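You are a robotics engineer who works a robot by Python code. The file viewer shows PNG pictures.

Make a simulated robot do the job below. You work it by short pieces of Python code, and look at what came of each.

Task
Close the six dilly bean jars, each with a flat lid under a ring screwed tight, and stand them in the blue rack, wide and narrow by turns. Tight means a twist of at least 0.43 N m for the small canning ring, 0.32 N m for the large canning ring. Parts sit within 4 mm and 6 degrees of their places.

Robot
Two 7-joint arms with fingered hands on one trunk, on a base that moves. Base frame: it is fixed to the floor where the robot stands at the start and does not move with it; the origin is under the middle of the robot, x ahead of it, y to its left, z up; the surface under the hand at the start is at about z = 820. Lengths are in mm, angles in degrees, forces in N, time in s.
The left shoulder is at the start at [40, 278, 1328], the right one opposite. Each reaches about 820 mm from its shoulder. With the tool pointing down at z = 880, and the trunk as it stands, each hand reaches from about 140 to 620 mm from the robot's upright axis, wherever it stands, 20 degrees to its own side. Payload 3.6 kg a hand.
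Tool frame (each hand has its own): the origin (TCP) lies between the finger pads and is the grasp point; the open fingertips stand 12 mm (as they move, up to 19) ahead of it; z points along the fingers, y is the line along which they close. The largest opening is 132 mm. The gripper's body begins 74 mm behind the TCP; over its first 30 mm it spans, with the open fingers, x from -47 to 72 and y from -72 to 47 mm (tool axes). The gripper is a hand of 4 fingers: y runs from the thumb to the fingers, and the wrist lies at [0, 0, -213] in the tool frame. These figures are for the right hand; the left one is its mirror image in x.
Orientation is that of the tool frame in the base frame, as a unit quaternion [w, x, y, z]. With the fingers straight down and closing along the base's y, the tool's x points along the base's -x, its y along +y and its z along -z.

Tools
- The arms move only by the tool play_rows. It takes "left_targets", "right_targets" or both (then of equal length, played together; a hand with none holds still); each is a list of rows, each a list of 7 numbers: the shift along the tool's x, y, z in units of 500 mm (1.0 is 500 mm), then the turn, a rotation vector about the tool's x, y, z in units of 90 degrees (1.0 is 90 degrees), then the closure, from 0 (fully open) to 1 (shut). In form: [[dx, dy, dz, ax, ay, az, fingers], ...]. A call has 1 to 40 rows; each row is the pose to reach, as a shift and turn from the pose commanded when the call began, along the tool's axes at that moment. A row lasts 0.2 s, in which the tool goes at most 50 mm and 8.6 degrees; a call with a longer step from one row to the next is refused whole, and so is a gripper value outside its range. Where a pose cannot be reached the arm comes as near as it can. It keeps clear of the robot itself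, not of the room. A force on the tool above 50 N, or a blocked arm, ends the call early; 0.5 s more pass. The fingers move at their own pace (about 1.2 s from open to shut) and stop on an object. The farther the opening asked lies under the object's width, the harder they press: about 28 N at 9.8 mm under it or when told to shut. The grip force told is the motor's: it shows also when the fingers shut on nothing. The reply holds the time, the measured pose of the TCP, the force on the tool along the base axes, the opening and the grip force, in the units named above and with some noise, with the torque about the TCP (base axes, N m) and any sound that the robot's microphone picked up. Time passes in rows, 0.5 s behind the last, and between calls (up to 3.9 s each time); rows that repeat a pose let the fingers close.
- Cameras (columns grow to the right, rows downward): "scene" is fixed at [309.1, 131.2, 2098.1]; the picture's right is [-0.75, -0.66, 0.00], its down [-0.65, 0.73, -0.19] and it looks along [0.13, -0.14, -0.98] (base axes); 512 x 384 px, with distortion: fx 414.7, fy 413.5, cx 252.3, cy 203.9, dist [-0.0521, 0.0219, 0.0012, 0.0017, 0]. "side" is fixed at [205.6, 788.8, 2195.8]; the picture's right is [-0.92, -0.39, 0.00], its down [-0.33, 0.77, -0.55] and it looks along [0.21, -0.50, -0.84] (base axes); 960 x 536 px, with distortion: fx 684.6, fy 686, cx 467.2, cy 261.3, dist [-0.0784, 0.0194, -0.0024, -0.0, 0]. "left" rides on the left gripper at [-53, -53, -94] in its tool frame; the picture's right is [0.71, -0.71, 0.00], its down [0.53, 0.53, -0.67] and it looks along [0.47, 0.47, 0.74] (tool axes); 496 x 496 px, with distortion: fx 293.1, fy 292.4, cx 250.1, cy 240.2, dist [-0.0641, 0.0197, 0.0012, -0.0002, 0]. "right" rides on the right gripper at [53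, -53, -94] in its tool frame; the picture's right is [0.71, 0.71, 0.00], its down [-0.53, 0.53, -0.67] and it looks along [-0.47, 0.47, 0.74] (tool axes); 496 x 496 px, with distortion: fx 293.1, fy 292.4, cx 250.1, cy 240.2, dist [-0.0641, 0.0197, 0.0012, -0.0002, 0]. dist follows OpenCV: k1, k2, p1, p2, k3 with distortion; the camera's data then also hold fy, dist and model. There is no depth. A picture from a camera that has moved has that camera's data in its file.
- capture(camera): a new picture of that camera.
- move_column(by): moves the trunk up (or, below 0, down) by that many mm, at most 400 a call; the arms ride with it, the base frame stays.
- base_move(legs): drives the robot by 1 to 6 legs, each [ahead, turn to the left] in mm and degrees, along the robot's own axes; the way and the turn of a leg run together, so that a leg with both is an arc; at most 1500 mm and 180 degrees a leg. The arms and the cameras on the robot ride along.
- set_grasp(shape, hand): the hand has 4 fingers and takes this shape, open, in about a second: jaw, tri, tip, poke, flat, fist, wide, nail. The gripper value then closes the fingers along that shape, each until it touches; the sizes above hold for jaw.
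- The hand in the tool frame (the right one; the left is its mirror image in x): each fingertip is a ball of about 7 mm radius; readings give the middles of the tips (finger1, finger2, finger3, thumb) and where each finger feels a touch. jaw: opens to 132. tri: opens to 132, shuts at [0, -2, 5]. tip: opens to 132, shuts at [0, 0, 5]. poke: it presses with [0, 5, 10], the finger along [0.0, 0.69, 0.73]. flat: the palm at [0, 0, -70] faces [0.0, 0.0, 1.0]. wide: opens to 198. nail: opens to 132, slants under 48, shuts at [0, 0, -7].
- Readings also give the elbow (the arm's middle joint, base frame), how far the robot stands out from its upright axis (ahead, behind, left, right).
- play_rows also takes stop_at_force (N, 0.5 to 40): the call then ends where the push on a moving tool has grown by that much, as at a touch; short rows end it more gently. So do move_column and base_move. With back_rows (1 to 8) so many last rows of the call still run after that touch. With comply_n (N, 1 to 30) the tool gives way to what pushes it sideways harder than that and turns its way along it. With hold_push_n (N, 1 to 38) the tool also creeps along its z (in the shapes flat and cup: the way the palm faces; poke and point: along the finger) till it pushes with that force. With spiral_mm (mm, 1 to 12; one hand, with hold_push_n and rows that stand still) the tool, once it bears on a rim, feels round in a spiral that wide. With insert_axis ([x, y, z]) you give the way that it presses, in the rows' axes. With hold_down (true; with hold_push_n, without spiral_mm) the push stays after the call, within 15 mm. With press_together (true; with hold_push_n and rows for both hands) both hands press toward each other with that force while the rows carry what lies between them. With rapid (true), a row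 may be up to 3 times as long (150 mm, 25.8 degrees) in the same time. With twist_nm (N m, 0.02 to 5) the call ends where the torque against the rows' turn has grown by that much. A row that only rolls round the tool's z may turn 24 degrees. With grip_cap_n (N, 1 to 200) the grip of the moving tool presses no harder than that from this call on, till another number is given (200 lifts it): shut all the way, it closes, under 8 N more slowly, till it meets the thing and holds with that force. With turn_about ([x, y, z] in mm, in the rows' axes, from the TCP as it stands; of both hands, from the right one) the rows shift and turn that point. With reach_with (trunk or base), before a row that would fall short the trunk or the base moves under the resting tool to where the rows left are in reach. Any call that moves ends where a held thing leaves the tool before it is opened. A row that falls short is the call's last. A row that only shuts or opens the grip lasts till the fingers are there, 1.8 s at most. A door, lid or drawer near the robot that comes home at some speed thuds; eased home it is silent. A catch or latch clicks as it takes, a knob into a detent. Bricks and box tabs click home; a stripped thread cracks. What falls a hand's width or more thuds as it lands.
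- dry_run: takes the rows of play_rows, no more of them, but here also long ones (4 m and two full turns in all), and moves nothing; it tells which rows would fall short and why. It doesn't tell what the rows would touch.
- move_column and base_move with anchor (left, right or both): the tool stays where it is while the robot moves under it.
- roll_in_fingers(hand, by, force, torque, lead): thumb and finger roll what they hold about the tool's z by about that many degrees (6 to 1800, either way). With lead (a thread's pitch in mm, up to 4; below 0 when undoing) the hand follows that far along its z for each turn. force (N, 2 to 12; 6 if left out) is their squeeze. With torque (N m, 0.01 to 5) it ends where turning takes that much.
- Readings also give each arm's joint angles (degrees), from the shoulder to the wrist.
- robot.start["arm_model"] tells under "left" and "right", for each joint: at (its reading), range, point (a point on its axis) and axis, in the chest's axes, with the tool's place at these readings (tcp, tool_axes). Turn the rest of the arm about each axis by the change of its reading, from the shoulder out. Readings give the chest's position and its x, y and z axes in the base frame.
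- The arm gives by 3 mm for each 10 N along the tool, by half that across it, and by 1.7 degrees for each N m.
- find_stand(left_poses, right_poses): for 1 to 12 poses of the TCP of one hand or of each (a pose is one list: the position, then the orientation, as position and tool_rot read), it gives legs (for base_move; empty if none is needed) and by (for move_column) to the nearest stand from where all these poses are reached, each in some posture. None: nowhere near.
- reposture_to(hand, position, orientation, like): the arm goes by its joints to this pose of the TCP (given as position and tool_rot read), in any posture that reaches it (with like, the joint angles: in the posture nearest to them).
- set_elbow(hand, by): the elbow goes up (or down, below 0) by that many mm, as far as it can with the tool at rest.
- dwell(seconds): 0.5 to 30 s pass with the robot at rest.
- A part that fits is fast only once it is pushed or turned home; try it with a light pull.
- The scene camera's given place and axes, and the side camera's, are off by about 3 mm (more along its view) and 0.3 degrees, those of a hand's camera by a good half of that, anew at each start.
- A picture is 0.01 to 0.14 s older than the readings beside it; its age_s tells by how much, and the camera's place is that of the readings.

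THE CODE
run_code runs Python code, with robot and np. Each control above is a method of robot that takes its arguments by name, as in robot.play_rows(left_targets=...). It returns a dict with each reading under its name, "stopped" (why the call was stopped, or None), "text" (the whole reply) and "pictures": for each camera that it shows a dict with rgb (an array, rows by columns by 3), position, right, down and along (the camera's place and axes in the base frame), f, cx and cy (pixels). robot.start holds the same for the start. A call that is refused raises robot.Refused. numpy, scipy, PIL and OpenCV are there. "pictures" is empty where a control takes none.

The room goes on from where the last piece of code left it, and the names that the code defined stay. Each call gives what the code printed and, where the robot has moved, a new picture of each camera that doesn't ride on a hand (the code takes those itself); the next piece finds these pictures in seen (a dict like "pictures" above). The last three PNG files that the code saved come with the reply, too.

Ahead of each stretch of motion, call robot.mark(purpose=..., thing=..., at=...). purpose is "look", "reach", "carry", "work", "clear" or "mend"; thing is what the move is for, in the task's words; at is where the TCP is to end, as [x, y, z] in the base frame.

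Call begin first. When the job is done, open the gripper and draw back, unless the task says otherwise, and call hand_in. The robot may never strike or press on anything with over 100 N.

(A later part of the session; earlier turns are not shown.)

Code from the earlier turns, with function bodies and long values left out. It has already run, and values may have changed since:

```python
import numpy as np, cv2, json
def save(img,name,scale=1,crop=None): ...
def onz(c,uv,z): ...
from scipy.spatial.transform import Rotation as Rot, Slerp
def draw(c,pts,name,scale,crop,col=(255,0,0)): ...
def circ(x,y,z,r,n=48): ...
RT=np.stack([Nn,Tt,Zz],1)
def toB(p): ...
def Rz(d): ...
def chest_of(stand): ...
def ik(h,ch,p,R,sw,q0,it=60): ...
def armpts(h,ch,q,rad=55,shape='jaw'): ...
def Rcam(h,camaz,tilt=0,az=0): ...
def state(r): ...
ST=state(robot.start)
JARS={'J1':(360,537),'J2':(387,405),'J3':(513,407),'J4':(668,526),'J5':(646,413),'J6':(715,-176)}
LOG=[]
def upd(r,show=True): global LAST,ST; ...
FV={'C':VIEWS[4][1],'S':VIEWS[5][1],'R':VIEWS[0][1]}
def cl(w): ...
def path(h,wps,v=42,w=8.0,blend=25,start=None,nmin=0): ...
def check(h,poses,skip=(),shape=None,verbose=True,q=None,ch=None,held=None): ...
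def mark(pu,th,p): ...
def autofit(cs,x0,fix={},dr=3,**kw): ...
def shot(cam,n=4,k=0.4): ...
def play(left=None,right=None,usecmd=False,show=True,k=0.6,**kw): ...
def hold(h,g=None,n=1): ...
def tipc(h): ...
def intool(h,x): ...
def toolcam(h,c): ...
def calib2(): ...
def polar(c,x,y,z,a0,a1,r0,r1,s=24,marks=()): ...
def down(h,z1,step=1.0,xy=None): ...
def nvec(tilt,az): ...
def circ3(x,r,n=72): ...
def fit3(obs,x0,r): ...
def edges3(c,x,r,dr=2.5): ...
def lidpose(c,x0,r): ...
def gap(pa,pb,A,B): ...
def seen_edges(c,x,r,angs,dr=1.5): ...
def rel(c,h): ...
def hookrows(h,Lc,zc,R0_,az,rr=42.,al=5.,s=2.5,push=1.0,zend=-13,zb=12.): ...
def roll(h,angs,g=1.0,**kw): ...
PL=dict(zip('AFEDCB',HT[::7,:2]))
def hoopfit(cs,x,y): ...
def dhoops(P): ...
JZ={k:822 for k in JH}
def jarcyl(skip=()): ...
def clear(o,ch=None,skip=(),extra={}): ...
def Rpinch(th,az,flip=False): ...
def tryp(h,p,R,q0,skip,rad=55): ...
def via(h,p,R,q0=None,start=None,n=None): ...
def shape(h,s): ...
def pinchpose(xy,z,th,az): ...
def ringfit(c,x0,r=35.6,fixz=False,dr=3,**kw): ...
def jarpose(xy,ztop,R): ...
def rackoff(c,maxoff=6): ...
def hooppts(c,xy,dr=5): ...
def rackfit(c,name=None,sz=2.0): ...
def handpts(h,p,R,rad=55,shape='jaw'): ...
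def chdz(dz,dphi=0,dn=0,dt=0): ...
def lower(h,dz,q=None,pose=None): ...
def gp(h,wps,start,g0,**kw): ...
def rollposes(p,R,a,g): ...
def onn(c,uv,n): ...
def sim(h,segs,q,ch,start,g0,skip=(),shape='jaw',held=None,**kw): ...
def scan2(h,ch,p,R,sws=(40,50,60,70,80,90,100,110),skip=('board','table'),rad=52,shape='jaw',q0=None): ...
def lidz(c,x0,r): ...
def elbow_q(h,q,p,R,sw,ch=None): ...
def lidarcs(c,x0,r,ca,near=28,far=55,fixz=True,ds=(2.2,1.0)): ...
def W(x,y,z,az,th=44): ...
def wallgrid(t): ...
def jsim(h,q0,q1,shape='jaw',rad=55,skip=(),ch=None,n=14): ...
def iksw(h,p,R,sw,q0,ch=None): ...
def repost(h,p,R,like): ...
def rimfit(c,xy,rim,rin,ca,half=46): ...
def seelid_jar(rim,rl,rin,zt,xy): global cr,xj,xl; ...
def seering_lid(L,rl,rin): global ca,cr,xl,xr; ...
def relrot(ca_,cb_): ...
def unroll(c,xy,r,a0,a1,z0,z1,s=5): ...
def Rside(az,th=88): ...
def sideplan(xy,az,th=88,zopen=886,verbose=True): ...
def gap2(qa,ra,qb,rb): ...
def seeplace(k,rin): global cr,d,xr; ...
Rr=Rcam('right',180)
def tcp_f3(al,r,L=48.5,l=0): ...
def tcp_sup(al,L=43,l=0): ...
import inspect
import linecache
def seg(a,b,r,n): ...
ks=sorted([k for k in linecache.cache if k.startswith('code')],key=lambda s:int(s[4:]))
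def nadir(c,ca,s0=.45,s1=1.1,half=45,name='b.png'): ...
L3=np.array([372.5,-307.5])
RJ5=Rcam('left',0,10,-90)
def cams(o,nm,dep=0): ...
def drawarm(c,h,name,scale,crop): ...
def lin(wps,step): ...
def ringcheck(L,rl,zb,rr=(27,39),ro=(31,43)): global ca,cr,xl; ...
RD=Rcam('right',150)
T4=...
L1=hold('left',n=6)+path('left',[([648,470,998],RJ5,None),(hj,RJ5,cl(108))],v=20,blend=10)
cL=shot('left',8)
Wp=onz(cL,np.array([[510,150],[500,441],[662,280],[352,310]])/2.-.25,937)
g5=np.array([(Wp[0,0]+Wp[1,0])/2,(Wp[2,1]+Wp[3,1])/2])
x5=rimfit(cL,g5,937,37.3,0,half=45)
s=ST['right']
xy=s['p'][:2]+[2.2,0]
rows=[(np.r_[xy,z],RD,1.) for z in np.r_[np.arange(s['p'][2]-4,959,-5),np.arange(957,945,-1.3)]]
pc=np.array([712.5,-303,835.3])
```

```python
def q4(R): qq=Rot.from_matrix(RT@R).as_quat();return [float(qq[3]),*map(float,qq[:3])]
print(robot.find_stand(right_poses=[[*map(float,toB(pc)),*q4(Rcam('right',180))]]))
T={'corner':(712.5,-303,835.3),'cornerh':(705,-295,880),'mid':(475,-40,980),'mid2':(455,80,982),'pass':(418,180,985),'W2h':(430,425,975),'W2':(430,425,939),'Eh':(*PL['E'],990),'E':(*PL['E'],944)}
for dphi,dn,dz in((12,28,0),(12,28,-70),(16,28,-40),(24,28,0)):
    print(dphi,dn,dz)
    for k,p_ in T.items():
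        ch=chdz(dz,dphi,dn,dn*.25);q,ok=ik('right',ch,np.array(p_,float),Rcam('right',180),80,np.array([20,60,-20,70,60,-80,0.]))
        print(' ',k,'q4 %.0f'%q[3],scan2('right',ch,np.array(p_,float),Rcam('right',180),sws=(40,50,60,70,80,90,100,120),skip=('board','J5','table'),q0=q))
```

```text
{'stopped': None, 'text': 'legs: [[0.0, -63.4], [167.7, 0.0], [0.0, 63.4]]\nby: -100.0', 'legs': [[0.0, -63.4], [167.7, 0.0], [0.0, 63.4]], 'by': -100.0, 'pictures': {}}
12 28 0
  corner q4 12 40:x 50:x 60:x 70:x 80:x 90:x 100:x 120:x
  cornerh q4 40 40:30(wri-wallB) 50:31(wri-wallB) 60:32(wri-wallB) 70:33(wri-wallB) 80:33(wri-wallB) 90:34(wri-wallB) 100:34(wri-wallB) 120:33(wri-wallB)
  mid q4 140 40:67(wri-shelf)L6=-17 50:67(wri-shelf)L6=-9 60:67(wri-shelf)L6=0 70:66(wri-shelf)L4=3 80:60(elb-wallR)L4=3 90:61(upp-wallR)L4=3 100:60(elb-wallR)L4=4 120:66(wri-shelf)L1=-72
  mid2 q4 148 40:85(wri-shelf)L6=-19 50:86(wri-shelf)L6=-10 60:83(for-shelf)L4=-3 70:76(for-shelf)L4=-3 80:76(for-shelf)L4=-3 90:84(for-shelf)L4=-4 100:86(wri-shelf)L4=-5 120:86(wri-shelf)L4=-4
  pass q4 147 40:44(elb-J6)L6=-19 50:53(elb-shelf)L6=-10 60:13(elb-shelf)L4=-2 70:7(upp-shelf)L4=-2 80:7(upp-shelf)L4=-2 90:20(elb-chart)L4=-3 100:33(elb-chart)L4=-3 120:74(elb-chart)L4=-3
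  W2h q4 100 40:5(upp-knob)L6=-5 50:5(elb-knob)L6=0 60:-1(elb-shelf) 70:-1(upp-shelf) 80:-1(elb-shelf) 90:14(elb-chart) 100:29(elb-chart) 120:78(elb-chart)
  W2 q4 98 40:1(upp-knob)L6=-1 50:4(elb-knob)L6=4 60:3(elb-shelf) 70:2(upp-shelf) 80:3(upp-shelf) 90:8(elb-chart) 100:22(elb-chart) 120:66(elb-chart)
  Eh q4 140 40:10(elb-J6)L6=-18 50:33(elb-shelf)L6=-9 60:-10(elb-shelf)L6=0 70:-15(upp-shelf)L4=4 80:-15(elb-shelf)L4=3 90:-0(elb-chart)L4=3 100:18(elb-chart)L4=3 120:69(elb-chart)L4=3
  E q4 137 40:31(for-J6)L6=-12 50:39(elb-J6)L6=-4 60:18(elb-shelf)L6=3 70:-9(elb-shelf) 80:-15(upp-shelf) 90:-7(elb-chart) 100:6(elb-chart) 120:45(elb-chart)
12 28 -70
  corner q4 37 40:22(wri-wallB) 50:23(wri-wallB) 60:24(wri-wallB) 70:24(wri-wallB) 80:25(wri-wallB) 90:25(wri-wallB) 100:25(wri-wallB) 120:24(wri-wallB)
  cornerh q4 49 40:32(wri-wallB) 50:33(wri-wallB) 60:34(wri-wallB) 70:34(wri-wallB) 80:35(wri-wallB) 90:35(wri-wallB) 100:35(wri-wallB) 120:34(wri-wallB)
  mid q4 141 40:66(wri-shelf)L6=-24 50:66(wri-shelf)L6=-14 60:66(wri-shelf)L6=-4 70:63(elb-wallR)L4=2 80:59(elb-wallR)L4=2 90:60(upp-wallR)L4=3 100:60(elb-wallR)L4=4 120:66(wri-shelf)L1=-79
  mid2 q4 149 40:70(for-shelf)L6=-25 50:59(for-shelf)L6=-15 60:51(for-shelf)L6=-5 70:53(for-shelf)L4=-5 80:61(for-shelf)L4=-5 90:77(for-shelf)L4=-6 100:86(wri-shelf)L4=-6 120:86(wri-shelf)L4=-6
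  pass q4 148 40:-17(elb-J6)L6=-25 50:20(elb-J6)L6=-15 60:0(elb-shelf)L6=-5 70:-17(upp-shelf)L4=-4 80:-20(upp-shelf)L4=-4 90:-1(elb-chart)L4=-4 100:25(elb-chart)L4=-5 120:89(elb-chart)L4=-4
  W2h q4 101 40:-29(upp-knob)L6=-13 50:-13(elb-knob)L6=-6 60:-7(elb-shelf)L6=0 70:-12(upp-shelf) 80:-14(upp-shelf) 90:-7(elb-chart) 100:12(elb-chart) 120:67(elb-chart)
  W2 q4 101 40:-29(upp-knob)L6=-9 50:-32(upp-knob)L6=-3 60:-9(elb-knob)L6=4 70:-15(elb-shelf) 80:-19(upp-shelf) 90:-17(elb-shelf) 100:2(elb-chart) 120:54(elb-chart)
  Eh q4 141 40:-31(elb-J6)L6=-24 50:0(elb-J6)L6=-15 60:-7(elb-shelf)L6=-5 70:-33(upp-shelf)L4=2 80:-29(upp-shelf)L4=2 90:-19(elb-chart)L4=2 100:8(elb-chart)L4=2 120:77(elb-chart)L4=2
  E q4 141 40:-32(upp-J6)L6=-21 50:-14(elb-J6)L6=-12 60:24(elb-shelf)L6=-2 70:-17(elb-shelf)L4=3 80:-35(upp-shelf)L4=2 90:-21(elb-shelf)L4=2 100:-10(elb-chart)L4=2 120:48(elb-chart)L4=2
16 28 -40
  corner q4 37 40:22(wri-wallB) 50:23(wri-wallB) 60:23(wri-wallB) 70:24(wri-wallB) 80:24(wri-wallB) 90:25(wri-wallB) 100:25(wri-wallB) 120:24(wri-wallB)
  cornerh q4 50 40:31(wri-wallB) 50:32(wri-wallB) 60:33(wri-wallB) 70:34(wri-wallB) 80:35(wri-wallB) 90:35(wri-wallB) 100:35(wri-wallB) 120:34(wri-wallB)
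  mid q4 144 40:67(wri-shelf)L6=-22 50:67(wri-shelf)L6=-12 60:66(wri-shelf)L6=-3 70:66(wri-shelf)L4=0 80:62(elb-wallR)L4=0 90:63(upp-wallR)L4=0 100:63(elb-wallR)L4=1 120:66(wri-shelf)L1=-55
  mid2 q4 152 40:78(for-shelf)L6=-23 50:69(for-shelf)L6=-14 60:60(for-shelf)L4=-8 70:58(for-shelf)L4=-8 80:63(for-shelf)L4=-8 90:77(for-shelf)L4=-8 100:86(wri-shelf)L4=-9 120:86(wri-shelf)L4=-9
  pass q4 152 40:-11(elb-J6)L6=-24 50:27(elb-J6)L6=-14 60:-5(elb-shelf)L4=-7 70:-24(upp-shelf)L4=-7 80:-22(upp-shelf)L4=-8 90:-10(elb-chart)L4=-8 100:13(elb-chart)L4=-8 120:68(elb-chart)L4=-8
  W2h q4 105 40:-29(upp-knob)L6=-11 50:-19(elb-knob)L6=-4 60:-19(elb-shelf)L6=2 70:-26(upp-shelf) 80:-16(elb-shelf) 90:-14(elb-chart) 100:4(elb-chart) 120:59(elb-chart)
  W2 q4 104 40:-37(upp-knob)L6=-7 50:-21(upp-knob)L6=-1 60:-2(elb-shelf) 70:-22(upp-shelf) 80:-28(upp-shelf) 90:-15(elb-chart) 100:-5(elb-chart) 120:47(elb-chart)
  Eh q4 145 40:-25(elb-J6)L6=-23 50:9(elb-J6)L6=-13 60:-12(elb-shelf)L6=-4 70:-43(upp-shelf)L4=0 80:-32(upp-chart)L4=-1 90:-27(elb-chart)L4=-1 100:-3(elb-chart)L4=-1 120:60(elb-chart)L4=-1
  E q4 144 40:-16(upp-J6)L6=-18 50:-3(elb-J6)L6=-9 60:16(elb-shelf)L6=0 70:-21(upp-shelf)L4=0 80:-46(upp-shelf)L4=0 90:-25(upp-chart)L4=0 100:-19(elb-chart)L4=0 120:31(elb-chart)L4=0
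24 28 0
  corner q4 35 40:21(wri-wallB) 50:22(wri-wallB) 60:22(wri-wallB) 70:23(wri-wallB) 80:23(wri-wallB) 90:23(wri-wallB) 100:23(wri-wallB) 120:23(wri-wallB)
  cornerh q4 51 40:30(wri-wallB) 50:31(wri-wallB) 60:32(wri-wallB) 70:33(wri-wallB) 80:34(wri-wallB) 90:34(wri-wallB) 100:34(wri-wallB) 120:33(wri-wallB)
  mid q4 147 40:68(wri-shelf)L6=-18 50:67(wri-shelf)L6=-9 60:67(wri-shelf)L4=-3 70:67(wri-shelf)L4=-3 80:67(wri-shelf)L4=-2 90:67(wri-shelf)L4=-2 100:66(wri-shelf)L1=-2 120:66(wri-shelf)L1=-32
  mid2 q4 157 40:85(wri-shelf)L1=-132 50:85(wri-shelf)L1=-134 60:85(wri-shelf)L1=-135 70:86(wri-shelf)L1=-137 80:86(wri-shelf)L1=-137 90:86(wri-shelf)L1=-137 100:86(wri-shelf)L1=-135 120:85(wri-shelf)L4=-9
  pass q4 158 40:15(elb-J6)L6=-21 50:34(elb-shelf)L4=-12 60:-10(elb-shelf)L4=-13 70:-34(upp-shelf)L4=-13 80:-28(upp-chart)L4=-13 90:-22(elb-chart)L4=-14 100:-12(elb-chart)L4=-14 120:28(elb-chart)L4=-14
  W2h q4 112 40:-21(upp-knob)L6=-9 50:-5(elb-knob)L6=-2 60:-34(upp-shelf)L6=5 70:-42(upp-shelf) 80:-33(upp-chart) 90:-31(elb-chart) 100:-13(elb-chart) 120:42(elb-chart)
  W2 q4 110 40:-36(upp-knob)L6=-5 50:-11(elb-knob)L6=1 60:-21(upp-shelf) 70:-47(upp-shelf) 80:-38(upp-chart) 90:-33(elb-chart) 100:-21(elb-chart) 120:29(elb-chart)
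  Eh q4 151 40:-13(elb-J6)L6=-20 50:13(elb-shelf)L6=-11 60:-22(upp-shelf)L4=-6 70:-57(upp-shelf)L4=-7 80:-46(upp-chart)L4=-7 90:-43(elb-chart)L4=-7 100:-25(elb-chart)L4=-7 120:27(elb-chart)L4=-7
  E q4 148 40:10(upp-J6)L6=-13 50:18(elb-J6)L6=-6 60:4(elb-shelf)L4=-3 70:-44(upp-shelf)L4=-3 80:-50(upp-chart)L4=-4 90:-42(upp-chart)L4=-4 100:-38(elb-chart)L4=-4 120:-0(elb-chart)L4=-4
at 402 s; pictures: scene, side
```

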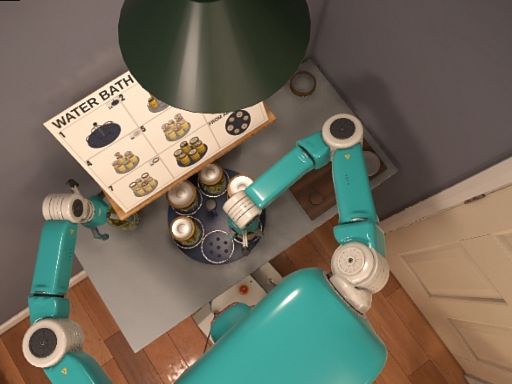

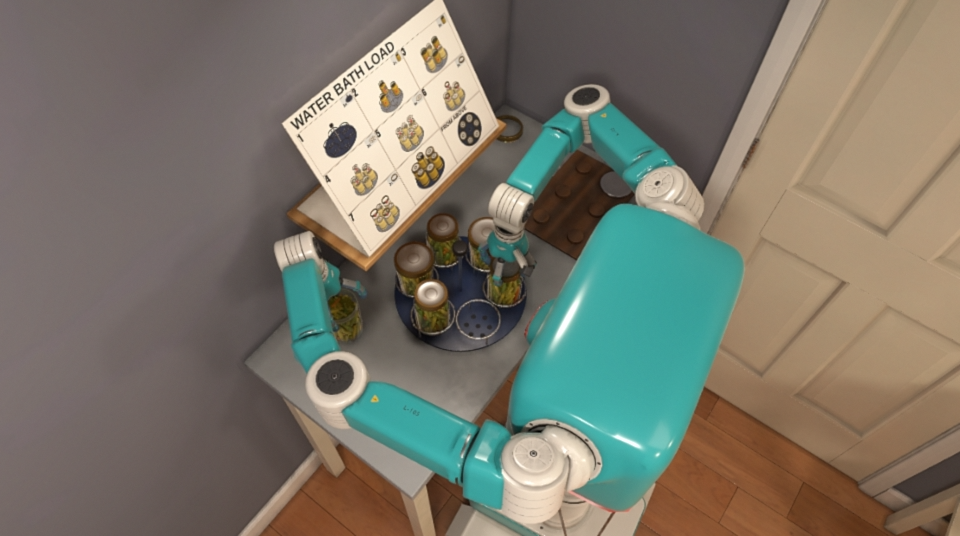

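```python
print(robot.start['stands out'],robot.start['robot x, y, heading'],LAST['stands out'],ST['stand'])
cS=shot('side',8);cC=shot('scene',8)
n0,t0,ph,_=ST['stand']
def rect(a,b,w,z,stand=None):
    n0,t0,ph=(stand or ST['stand'])[:3];P=[[x,y,0] for x in np.linspace(-b,a,25) for y in(-w,w)]+[[x,y,0] for y in np.linspace(-w,w,20) for x in(-b,a)]
    return np.array(P)@Rz(ph).T+[n0,t0,z]
tb=np.array([[298,t,822] for t in range(-385,608,20)]+[[n,607,822] for n in range(298,780,20)],float)
draw(cS,np.vstack([tb]),'a.png',3.6,(340,300,620,536))
draw(cC,np.vstack([tb]),'b.png',5,(110,230,310,384))
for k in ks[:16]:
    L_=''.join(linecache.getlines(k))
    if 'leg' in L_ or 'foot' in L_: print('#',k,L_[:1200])
```

```text
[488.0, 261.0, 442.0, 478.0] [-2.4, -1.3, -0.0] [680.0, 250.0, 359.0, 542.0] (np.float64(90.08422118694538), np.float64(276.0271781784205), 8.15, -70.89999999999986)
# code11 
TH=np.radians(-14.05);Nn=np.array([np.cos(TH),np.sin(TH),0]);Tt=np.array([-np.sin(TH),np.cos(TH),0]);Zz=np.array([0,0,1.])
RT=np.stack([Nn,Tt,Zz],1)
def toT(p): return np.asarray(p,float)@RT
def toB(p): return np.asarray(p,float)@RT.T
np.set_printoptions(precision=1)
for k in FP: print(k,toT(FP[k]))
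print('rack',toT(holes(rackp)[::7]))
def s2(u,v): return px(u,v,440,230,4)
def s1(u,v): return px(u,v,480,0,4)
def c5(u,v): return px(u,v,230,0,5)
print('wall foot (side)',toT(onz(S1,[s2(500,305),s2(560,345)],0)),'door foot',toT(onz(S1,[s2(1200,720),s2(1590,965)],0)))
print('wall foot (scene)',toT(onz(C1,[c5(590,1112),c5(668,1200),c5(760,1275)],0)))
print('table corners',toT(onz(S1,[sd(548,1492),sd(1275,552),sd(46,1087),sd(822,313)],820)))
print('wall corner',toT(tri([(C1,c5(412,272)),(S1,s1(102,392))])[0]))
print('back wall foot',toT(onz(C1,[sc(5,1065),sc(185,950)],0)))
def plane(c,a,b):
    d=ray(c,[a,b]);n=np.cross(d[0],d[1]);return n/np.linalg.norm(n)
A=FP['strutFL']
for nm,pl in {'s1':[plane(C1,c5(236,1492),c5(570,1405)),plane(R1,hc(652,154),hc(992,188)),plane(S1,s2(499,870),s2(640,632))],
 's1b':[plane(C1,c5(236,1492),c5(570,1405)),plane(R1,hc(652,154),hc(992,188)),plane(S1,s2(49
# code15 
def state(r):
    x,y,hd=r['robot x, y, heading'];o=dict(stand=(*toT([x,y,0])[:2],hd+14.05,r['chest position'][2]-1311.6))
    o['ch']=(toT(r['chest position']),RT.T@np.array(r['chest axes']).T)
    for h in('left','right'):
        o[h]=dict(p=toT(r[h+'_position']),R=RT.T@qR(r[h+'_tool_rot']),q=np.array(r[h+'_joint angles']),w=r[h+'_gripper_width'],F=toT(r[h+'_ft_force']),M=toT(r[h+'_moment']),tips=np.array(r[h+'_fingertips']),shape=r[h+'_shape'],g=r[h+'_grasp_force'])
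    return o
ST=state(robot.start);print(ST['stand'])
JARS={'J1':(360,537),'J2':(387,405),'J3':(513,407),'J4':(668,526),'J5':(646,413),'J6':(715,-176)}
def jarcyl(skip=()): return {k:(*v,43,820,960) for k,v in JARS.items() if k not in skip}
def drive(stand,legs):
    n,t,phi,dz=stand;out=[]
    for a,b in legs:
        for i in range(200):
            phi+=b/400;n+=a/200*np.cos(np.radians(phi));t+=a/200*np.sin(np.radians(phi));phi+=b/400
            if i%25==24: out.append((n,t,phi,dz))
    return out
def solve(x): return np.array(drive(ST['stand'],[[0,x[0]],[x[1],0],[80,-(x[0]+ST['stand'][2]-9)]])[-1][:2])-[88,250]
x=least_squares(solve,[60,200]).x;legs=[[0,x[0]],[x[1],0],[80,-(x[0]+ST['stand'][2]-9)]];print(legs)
at 402 s; pictures: a.png, b.png
```

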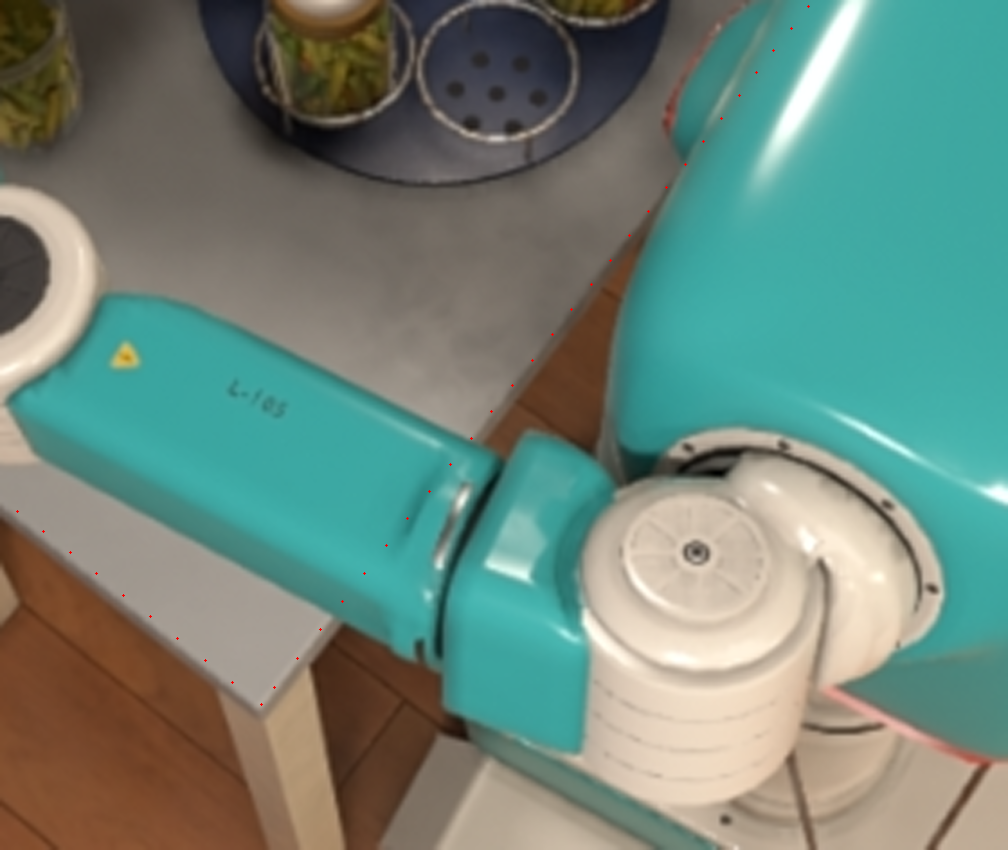

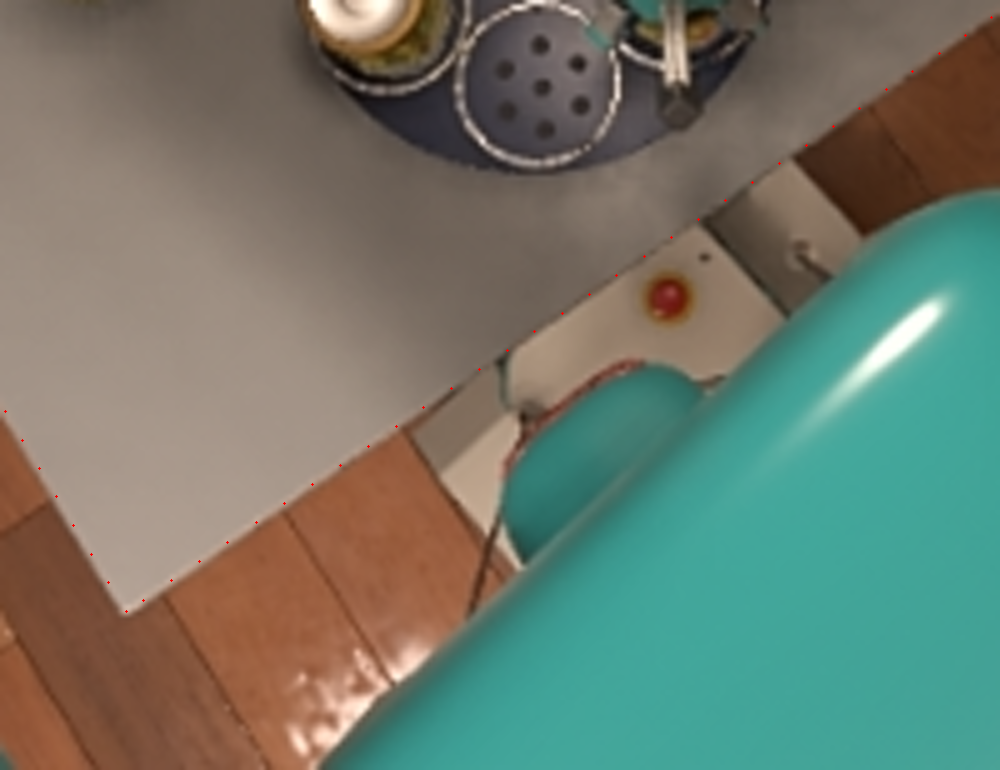

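```python
def toR(P): return (np.atleast_2d(P)-[n0,t0,0])@Rz(ph)
sp=lambda u,v:np.array([340+u/3.6,300+v/3.6]);cp=lambda u,v:np.array([110+u/5,230+v/5])
for z in(0,60,120,180,240,300):
    print(z,'sideCorner',toR(onz(cS,[sp(437,735),sp(385,840),sp(490,757)],z))[:,:2].round().tolist(),'sceneL',toR(onz(cC,[cp(405,425),cp(440,472),cp(520,565)],z))[:,:2].round().tolist(),'sceneR',toR(onz(cC,[cp(795,160),cp(865,235)],z))[:,:2].round().tolist())
for z in(780,700,600,500): print('leg',z,onz(cS,[sp(220,690),sp(310,668),sp(265,712),sp(265,845),sp(342,845)],z)[:,:2].round().tolist())
draw(cS,np.vstack([tb,[[n,t,z] for n,t in((310,595),(350,595),(310,555),(350,555)) for z in range(0,800,25)]]),'a.png',5,(380,420,580,536))
draw(FV['R'],tb,'b.png',4,(230,0,496,160))
```

```text
0 sideCorner [[256.0, 100.0], [252.0, 199.0], [207.0, 94.0]] sceneL [[256.0, 232.0], [199.0, 236.0], [80.0, 237.0]] sceneR [[187.0, -229.0], [85.0, -230.0]]
60 sideCorner [[249.0, 112.0], [245.0, 208.0], [201.0, 107.0]] sceneL [[253.0, 223.0], [198.0, 227.0], [82.0, 227.0]] sceneR [[186.0, -225.0], [87.0, -226.0]]
120 sideCorner [[242.0, 124.0], [238.0, 218.0], [195.0, 119.0]] sceneL [[251.0, 213.0], [197.0, 217.0], [85.0, 218.0]] sceneR [[186.0, -222.0], [90.0, -222.0]]
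180 sideCorner [[235.0, 136.0], [231.0, 227.0], [189.0, 131.0]] sceneL [[248.0, 204.0], [196.0, 208.0], [87.0, 208.0]] sceneR [[185.0, -218.0], [92.0, -219.0]]
240 sideCorner [[228.0, 149.0], [224.0, 237.0], [184.0, 143.0]] sceneL [[245.0, 194.0], [195.0, 198.0], [90.0, 199.0]] sceneR [[185.0, -214.0], [94.0, -215.0]]
300 sideCorner [[221.0, 161.0], [217.0, 246.0], [178.0, 156.0]] sceneL [[243.0, 185.0], [194.0, 189.0], [92.0, 189.0]] sceneR [[184.0, -210.0], [97.0, -211.0]]
leg 780 [[329.0, 609.0], [296.0, 568.0], [301.0, 603.0], [255.0, 659.0], [221.0, 633.0]]
leg 700 [[347.0, 597.0], [312.0, 554.0], [317.0, 591.0], [269.0, 650.0], [233.0, 623.0]]
leg 600 [[370.0, 583.0], [333.0, 537.0], [338.0, 576.0], [286.0, 639.0], [248.0, 611.0]]
leg 500 [[392.0, 568.0], [353.0, 519.0], [358.0, 561.0], [303.0, 629.0], [263.0, 598.0]]
at 402 s; pictures: a.png, b.png
```

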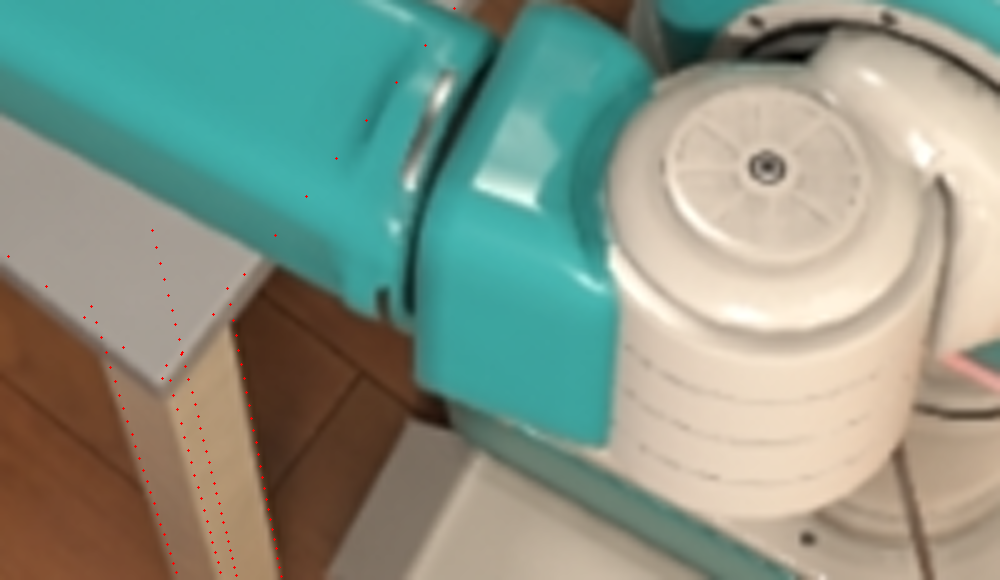

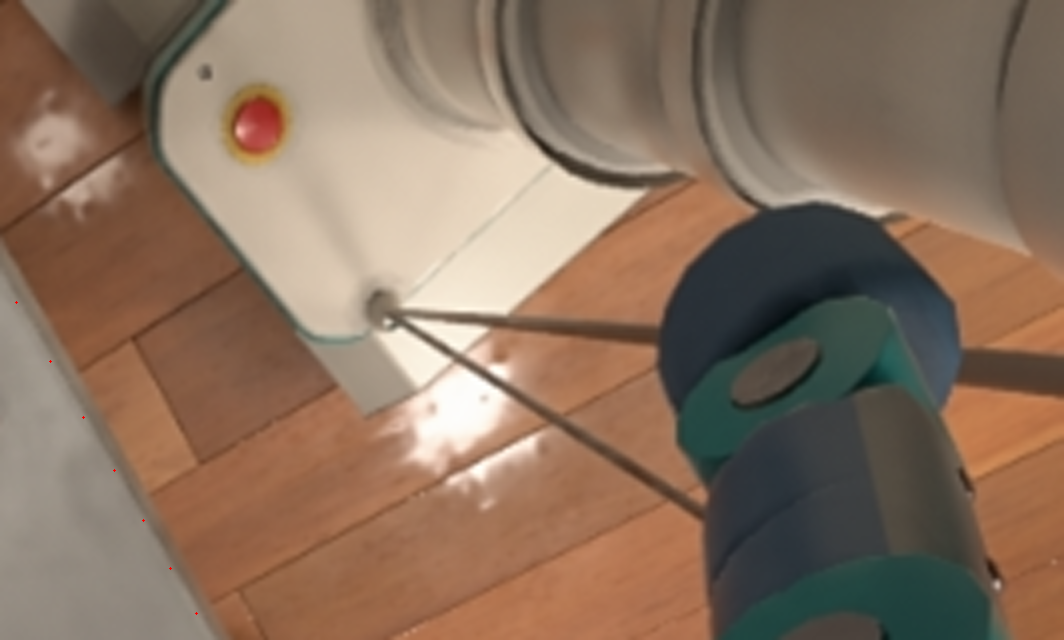

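```python
s=ST['right'];p=s['p']+[-.7,-.1,-1.0]
V0=[(p,RD,1.),(p,RD,cl(74)),(p+[0,0,.5],RD,cl(84))]
mid=[440,-80,975]
V1=gp('right',[(p+[0,0,36],RD,None),([425,30,988],Rcam('right',155),None),(mid,Rcam('right',160),cl(104))],V0[-1][:2],cl(84),blend=10,v=34)
B=check('right',V0+V1,skip=('J4',));check('right',V1[1:],q=B[3][0]);print(np.array([a for a,b,c in V1]).round())
for sw in(48,52,56):
    q1=iksw('right',np.r_[L3,885],Rr,sw,B[-1][0]);print(q1);jsim('right',B[-1][0],q1,rad=58)
    sim('right',[([*L3,845],Rr,cl(97))],q1,ST['ch'],(np.r_[L3,885],Rr),cl(104),skip=('board','table'));
pj=np.array([649.3,413.7,926.5])-5*RJ5[:,2]
L1=path('left',[(pj-26*RJ5[:,2],RJ5,cl(108)),(pj,RJ5,cl(104))],v=13,blend=4);A=check('left',L1,skip=('J5',));print(pj)
```

```text
right 12 rows; end q [ 44.   98.4 -61.5 133.1  84.6 -68.6  31.8] sw 109 lim 5 err 0.000 [(24, ('fing', 'J6'), 2), (24, ('fing', 'knob'), 3), (36, ('fing', 'post'), 2), (42, ('body', 'knob'), 0), (42, ('elbow', 'wallR'), 11)]
right 8 rows; end q [ 44.   98.4 -61.5 133.1  84.6 -68.6  31.8] sw 109 lim 5 err 0.000 [(16, ('fing', 'J4'), 0), (25, ('fing', 'J6'), 1), (34, ('fing', 'knob'), 0), (42, ('elbow', 'wallR'), 7), (48, ('fing', 'post'), 0)]
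[[418. 129. 966.]
 [419. 114. 986.]
 [422.  83. 987.]
 [424.  51. 988.]
 [427.  19. 987.]
 [431. -12. 983.]
 [435. -44. 979.]
 [438. -68. 976.]
 [440. -80. 975.]]
[ -19.4   40.9   37.2  105.8   47.4 -108.1  -58. ]
jsim [(28, ('body', 'shelf'), 6), (32, ('fing', 'wallR'), 13), (36, ('body', 'wallR'), 13), (40, ('wrist', 'wallR'), 13), (42, ('elbow', 'wallR'), 0)]
[[440.0, -80.0, 975.0], [480.0, -62.0, 973.0], [512.0, -57.0, 973.0], [534.0, -75.0, 970.0], [535.0, -122.0, 959.0], [504.0, -193.0, 934.0], [429.0, -272.0, 901.0]]
right 3 rows; end q [ -19.4   38.5   33.9  101.7   44.1 -102.2  -60.1] sw 49 lim 9 err 0.000 [(32, ('fing', 'wallR'), 0), (36, ('body', 'wallR'), 1), (39, ('wrist', 'wallR'), 2), (51, ('fore', 'wallR'), 0), (59, ('fore0', 'casing'), 0)]
[ -21.3   43.4   35.4  105.7   50.3 -105.6  -55.7]
jsim [(32, ('fing', 'wallR'), 13), (34, ('body', 'shelf'), 6), (36, ('body', 'wallR'), 13), (40, ('elbow', 'casing'), 9), (41, ('wrist', 'wallR'), 13)]
[[440.0, -80.0, 975.0], [477.0, -64.0, 971.0], [506.0, -60.0, 968.0], [526.0, -78.0, 964.0], [527.0, -123.0, 951.0], [497.0, -192.0, 928.0], [426.0, -270.0, 899.0]]
right 3 rows; end q [ -21.1   41.    31.8  101.6   46.9 -100.   -57.9] sw 53 lim 11 err 0.000 [(32, ('fing', 'wallR'), 0), (36, ('body', 'wallR'), 1), (40, ('wrist', 'wallR'), 2), (50, ('fore', 'wallR'), 0), (52, ('fore0', 'casing'), 0)]
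[ -23.2   46.    33.6  105.6   53.1 -102.9  -53.5]
jsim [(32, ('fing', 'wallR'), 13), (35, ('elbow', 'casing'), 9), (36, ('body', 'wallR'), 13), (40, ('body', 'shelf'), 6), (42, ('elbow', 'wallR'), 0)]
[[440.0, -80.0, 975.0], [474.0, -66.0, 969.0], [501.0, -63.0, 964.0], [518.0, -81.0, 957.0], [519.0, -125.0, 944.0], [490.0, -191.0, 923.0], [423.0, -269.0, 897.0]]
right 3 rows; end q [-22.6  43.5  29.8 101.5  49.5 -97.6 -55.7] sw 57 lim 14 err 0.000 [(32, ('fing', 'wallR'), 0), (36, ('body', 'wallR'), 1), (41, ('wrist', 'wallR'), 2), (45, ('fore0', 'casing'), 0), (49, ('fore', 'wallR'), 0)]
left 6 rows; end q [ 79.   15.8 -75.3  42.9 -87.3  74.5 -13.5] sw 89 lim 37 err 0.000 [(23, ('wrist', 'shelf'), 5), (26, ('body', 'shelf'), 0), (32, ('cam', 'wallB'), 5), (40, ('body', 'chart'), 0), (43, ('wrist', 'chart'), 5)]
[649.3 414.6 931.4]
at 402 s; pictures: none, as the robot has not moved
```

```python
mid=[418,-88,972]
V1=gp('right',[(p+[0,0,38],RD,None),([420,30,990],Rcam('right',152),None),(mid,Rcam('right',154),cl(104))],V0[-1][:2],cl(84),blend=10,v=34)
B=check('right',V0+V1,skip=('J4',));q1=iksw('right',np.r_[L3,885],Rr,54,B[-1][0]);jsim('right',B[-1][0],q1,rad=58)
mark('clear','dilly bean jar',mid)
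play(right=V0+V1,left=hold('left',n=3)+L1)
cL=shot('left',8);x5=rimfit(cL,JARS['J5'],937,37.3,0,half=35);s=ST['left'];T=s['p']+s['tips']@s['R'].T;print(T,T.mean(0))
draw(cL,np.vstack([circ(*x5),circ(x5[0],x5[1],937,41)]),'a.png',3,(90,40,420,330))
```

```text
right 12 rows; end q [ 41.1 102.4 -61.9 136.7  83.3 -65.1  38.2] sw 112 lim 3 err 0.000 [(24, ('fing', 'J6'), 2), (24, ('fing', 'knob'), 3), (35, ('elbow', 'casing'), 11), (36, ('fing', 'post'), 2), (38, ('elbow', 'wallR'), 11)]
jsim [(32, ('fing', 'wallR'), 13), (33, ('elbow', 'casing'), 9), (36, ('body', 'wallR'), 13), (38, ('elbow', 'wallR'), 0), (41, ('wrist', 'wallR'), 13)]
[[418.0, -88.0, 972.0], [459.0, -73.0, 967.0], [493.0, -68.0, 964.0], [516.0, -84.0, 960.0], [520.0, -127.0, 949.0], [493.0, -194.0, 928.0], [425.0, -271.0, 899.0]]
t=405.9   {"left joints allow a turn about the tool's z of": [160.0, -180.0], "right joints allow a turn about the tool's z of": [130.0, -210.0]}
   off [1.4 0.1 0.9] left p [650.1 414.6 931.9] tilt 10.0 q [ 79.1  16.4 -75.3  43.7 -87.1  74.7 -13.2] sw 89 w 102.7 g 0.1 F [ 0.2 -0.1  1.2] M [0.   0.   0.04] [(6, 'fing', 'J5'), (25, 'wrist', 'shelf')]
   off [ 1.1  0.3 -1.9] right p [418.7 -87.8 970.9] tilt 0.2 q [ 40.2 102.5 -60.6 136.6  84.  -65.1  37.9] sw 112 w 101.1 g 0.1 F [-0.2  0.8  0.5] M [ 0.01  0.02 -0.02] [(35, 'elbow', 'casing'), (38, 'elbow', 'wallR')]
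rim [649.5 414.  937.   37.3] 24 med 0.10
[[691.5 454.4 920.4]
 [609.5 454.6 920.3]
 [608.4 372.9 935. ]
 [691.2 372.9 934.1]] [650.2 413.7 927.5]
at 406 s; pictures: scene, side, a.png
```

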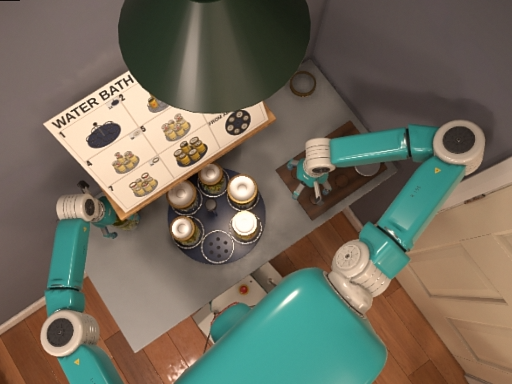

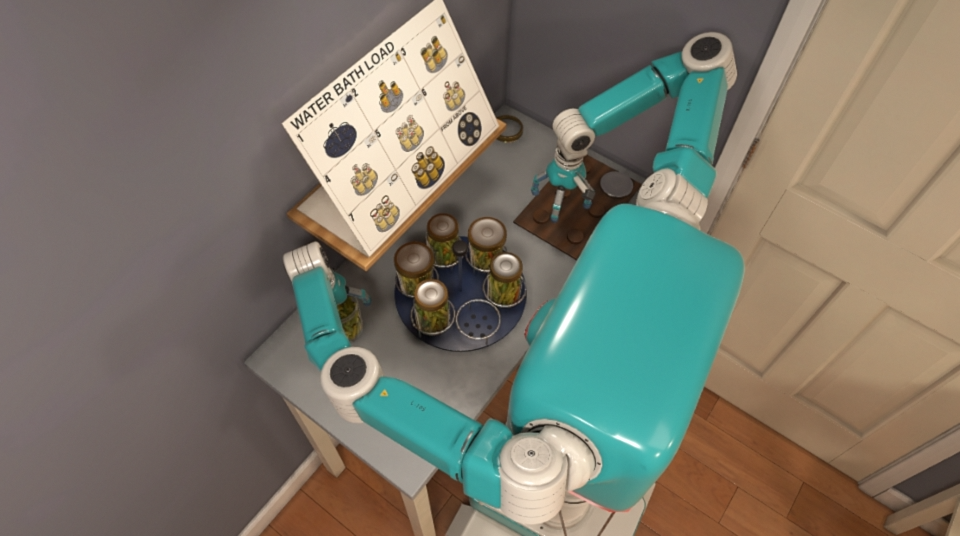

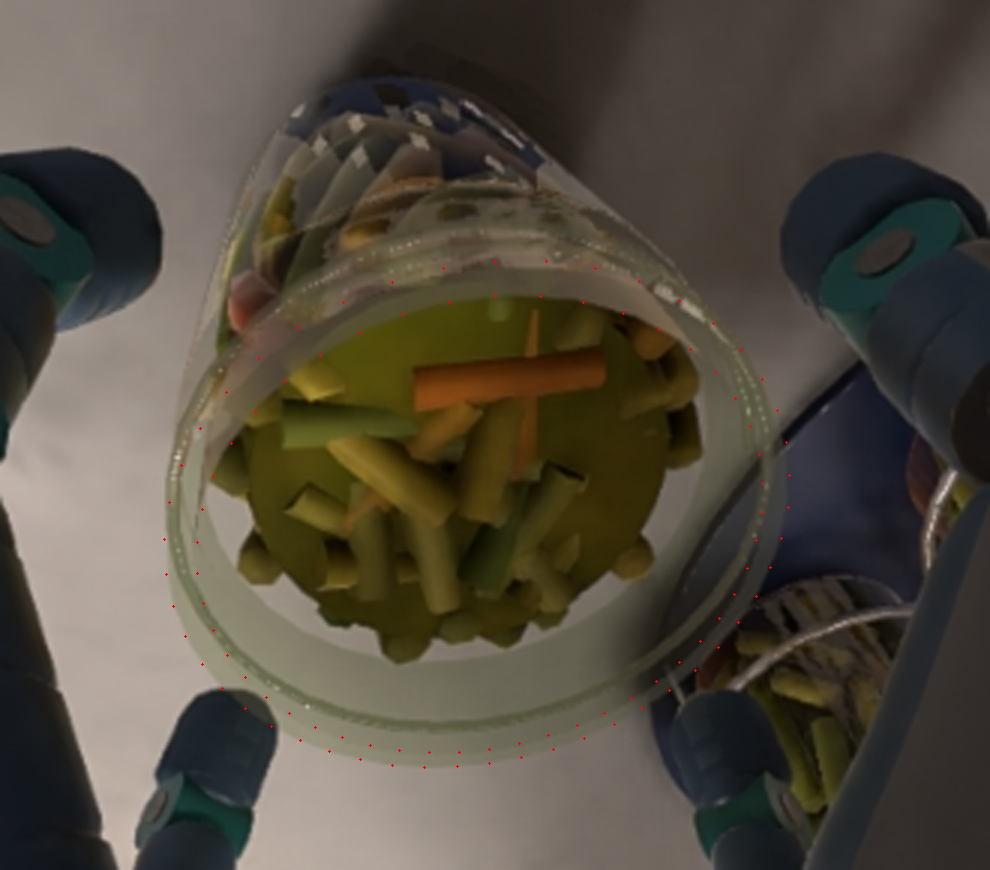

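```python
q1=iksw('right',np.r_[L3,885],Rr,54,ST['right']['q']);jsim('right',ST['right']['q'],q1,rad=58)
mark('reach','flat lid',[*L3,845])
repost('right',np.r_[L3,885],Rr,q1)
cr=shot('right',6);x,n_,e_=autofit([cr],[*L3,840.8,41.9],{2:840.8},ch='rb',sign=1,dr=4);print(x,n_,e_)
xs=lidz(cr,[*x[:2],840.8],41.9);print(xs)
draw(cr,np.vstack([circ(*x)]),'a.png',2,(0,0,496,496))
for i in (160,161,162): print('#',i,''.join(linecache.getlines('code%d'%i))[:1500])
for i in range(89,96):
    s=LOG[i]['right'];print(i,s['p'],s['w'],s['g'],s['F'],s['tips'].tolist())
```

```text
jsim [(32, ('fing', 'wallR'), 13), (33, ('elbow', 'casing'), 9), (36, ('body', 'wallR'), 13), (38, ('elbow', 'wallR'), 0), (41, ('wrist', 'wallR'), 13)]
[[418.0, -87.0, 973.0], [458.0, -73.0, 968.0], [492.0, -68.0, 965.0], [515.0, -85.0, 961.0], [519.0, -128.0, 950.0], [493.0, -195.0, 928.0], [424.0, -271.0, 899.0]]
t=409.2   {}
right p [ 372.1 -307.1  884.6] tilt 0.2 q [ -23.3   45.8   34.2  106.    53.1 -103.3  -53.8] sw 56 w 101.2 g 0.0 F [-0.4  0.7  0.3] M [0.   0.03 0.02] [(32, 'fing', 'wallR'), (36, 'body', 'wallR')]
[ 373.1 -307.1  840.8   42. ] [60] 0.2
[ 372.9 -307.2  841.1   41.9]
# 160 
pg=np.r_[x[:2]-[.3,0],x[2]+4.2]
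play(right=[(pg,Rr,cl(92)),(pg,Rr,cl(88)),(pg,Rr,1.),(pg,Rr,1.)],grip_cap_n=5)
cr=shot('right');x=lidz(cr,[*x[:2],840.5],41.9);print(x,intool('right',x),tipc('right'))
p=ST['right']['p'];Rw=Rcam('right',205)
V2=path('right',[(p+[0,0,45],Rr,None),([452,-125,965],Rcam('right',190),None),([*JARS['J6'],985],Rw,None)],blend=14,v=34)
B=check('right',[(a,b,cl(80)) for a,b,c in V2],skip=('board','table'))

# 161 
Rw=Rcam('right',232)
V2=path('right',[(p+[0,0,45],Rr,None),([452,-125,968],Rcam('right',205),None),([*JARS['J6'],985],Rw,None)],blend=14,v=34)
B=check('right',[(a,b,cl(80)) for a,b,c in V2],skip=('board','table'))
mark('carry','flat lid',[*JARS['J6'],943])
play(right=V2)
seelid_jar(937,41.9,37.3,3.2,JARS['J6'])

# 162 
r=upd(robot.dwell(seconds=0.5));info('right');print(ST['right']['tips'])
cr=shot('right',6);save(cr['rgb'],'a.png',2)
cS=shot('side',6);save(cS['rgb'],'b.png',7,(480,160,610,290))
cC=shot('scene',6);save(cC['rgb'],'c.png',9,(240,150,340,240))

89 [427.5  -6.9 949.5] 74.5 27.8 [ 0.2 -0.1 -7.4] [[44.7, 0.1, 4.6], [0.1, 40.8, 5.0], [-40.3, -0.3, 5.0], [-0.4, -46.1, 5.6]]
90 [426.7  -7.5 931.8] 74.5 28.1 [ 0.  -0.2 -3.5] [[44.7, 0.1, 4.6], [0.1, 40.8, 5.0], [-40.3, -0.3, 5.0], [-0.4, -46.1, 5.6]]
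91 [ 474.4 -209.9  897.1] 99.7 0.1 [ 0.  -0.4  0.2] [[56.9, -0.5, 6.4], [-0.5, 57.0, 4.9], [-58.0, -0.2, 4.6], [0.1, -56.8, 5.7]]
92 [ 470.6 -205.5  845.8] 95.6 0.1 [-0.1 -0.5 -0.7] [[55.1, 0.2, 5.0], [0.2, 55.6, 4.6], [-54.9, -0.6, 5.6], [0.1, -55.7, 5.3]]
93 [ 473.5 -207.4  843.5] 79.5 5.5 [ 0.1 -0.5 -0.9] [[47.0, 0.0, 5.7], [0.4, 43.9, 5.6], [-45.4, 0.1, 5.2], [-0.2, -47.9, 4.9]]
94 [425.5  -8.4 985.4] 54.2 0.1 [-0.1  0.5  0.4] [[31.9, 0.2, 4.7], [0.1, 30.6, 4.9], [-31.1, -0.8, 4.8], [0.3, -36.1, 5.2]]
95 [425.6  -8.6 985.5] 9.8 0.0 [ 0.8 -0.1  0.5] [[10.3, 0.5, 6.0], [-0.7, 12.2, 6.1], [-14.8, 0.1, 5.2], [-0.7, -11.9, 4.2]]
at 409 s; pictures: scene, side, a.png
```

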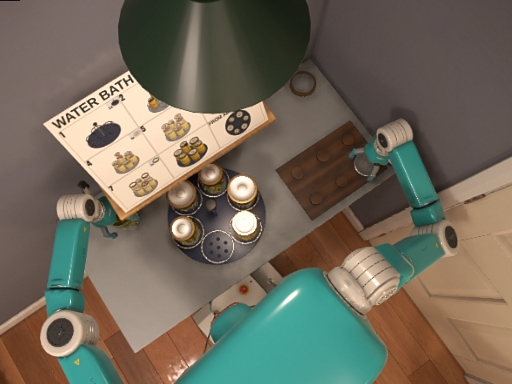

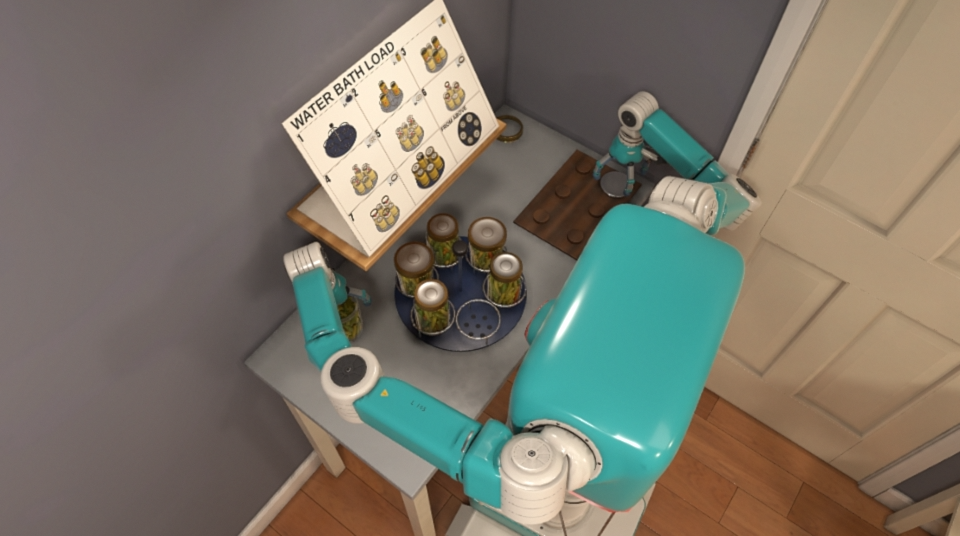

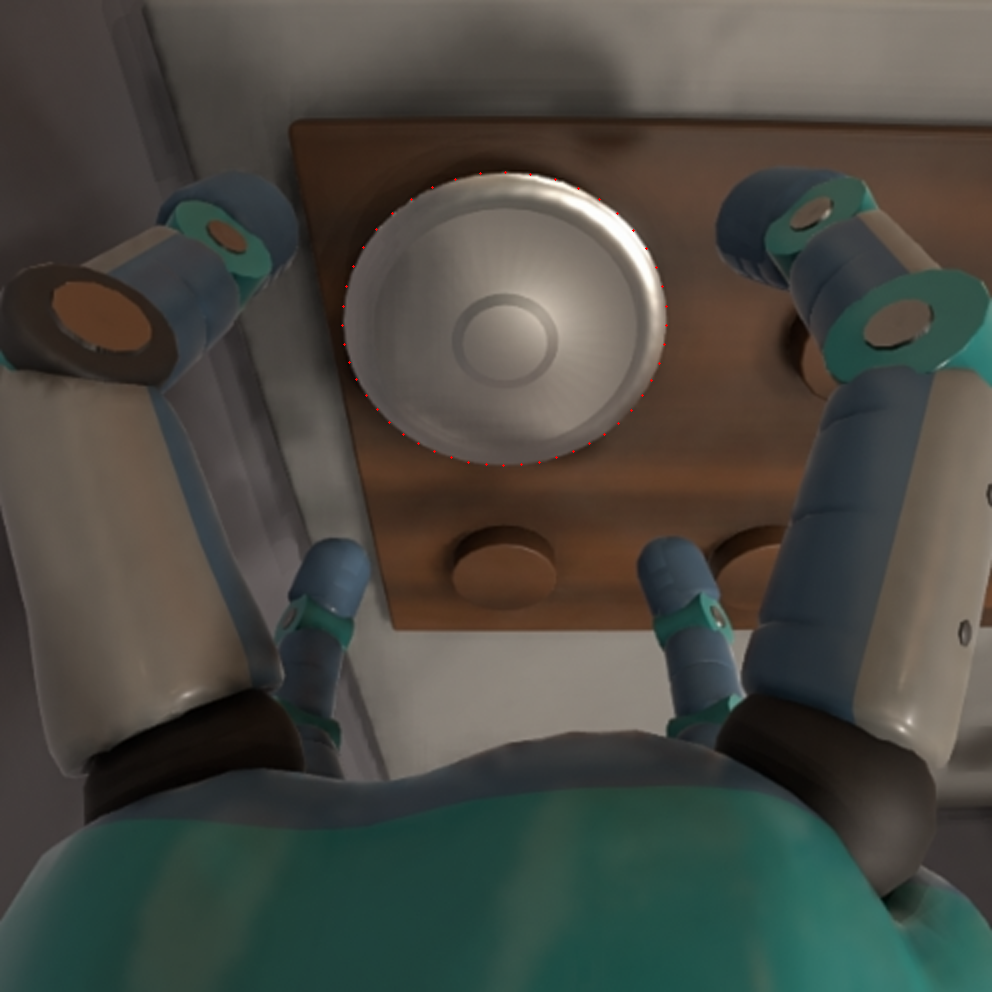

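```python
pg=np.array([373.0,-307.1,845.8]);pL=ST['left']['p']+[-.5,.2,-1.5]
R1=path('right',[(pg+[0,0,20],Rr,cl(101)),(pg,Rr,cl(96))],v=13,blend=4);check('right',R1,skip=('board','table'))
play(right=R1,left=[(pL,RJ5,cl(94)),(pL,RJ5,1.),(pL,RJ5,1.)])
print(LAST.get('left_touch'),tipc('left'))
cr=shot('right',10);x=lidz(cr,[373,-307.1,840.8],41.9);print(x,intool('right',x),tipc('right'))
draw(cr,circ(*x),'a.png',3,(100,70,410,330))
cL=shot('left',8);x5=rimfit(cL,JARS['J5'],937,37.3,0,half=25);draw(cL,np.vstack([circ(*x5),circ(x5[0],x5[1],937,41)]),'b.png',3,(90,40,420,330))
```

```text
right 5 rows; end q [-22.4  43.4  30.  101.6  49.3 -97.9 -55.8] sw 56 lim 13 err 0.000 [(32, ('fing', 'wallR'), 0), (37, ('body', 'wallR'), 0), (41, ('wrist', 'wallR'), 4), (45, ('fore0', 'casing'), 0), (49, ('fore', 'wallR'), 0)]
t=410.7   {'left_touch': [[-41.0, -1.8, 8.2], [-0.6, 38.3, 8.1], [39.7, 0.0, 5.7], None], "left joints allow a turn about the tool's z of": [160.0, -180.0], "right joints allow a turn about the tool's z of": [250.0, -130.0]}
   off [-0.4  1.4  1. ] left p [648.6 416.6 931.1] tilt 10.0 q [ 79.1  16.6 -75.8  44.  -86.7  74.4 -13.1] sw 89 w 80.8 g 19.9 F [-1.2  1.5  0.2] M [ 0.02  0.03 -0.01] [(-6, 'fing', 'J5'), (26, 'wrist', 'shelf')]
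   off [ 0.9 -1.4 -0.6] right p [ 373.5 -307.9  845.4] tilt 0.1 q [-23.2  44.8  29.1 101.6  50.7 -96.6 -54.8] sw 58 w 95.2 g 0.1 F [ 0.3 -0.4 -0.1] M [-0.01 -0.03  0.  ] [(8, 'fing', 'board'), (13, 'fing', 'table')]
[[-41.0, -1.8, 8.2], [-0.6, 38.3, 8.1], [39.7, 0.0, 5.7], None] [-1.1 -3.5 47.   4.9]
[ 373.2 -307.4  840.5   41.9] [0.7 0.  4.3] [-0.1 -0.4 54.9  5.8]
rim [649.1 414.7 937.   37.3] 17 med 0.10
at 411 s; pictures: scene, side, a.png, b.png
```

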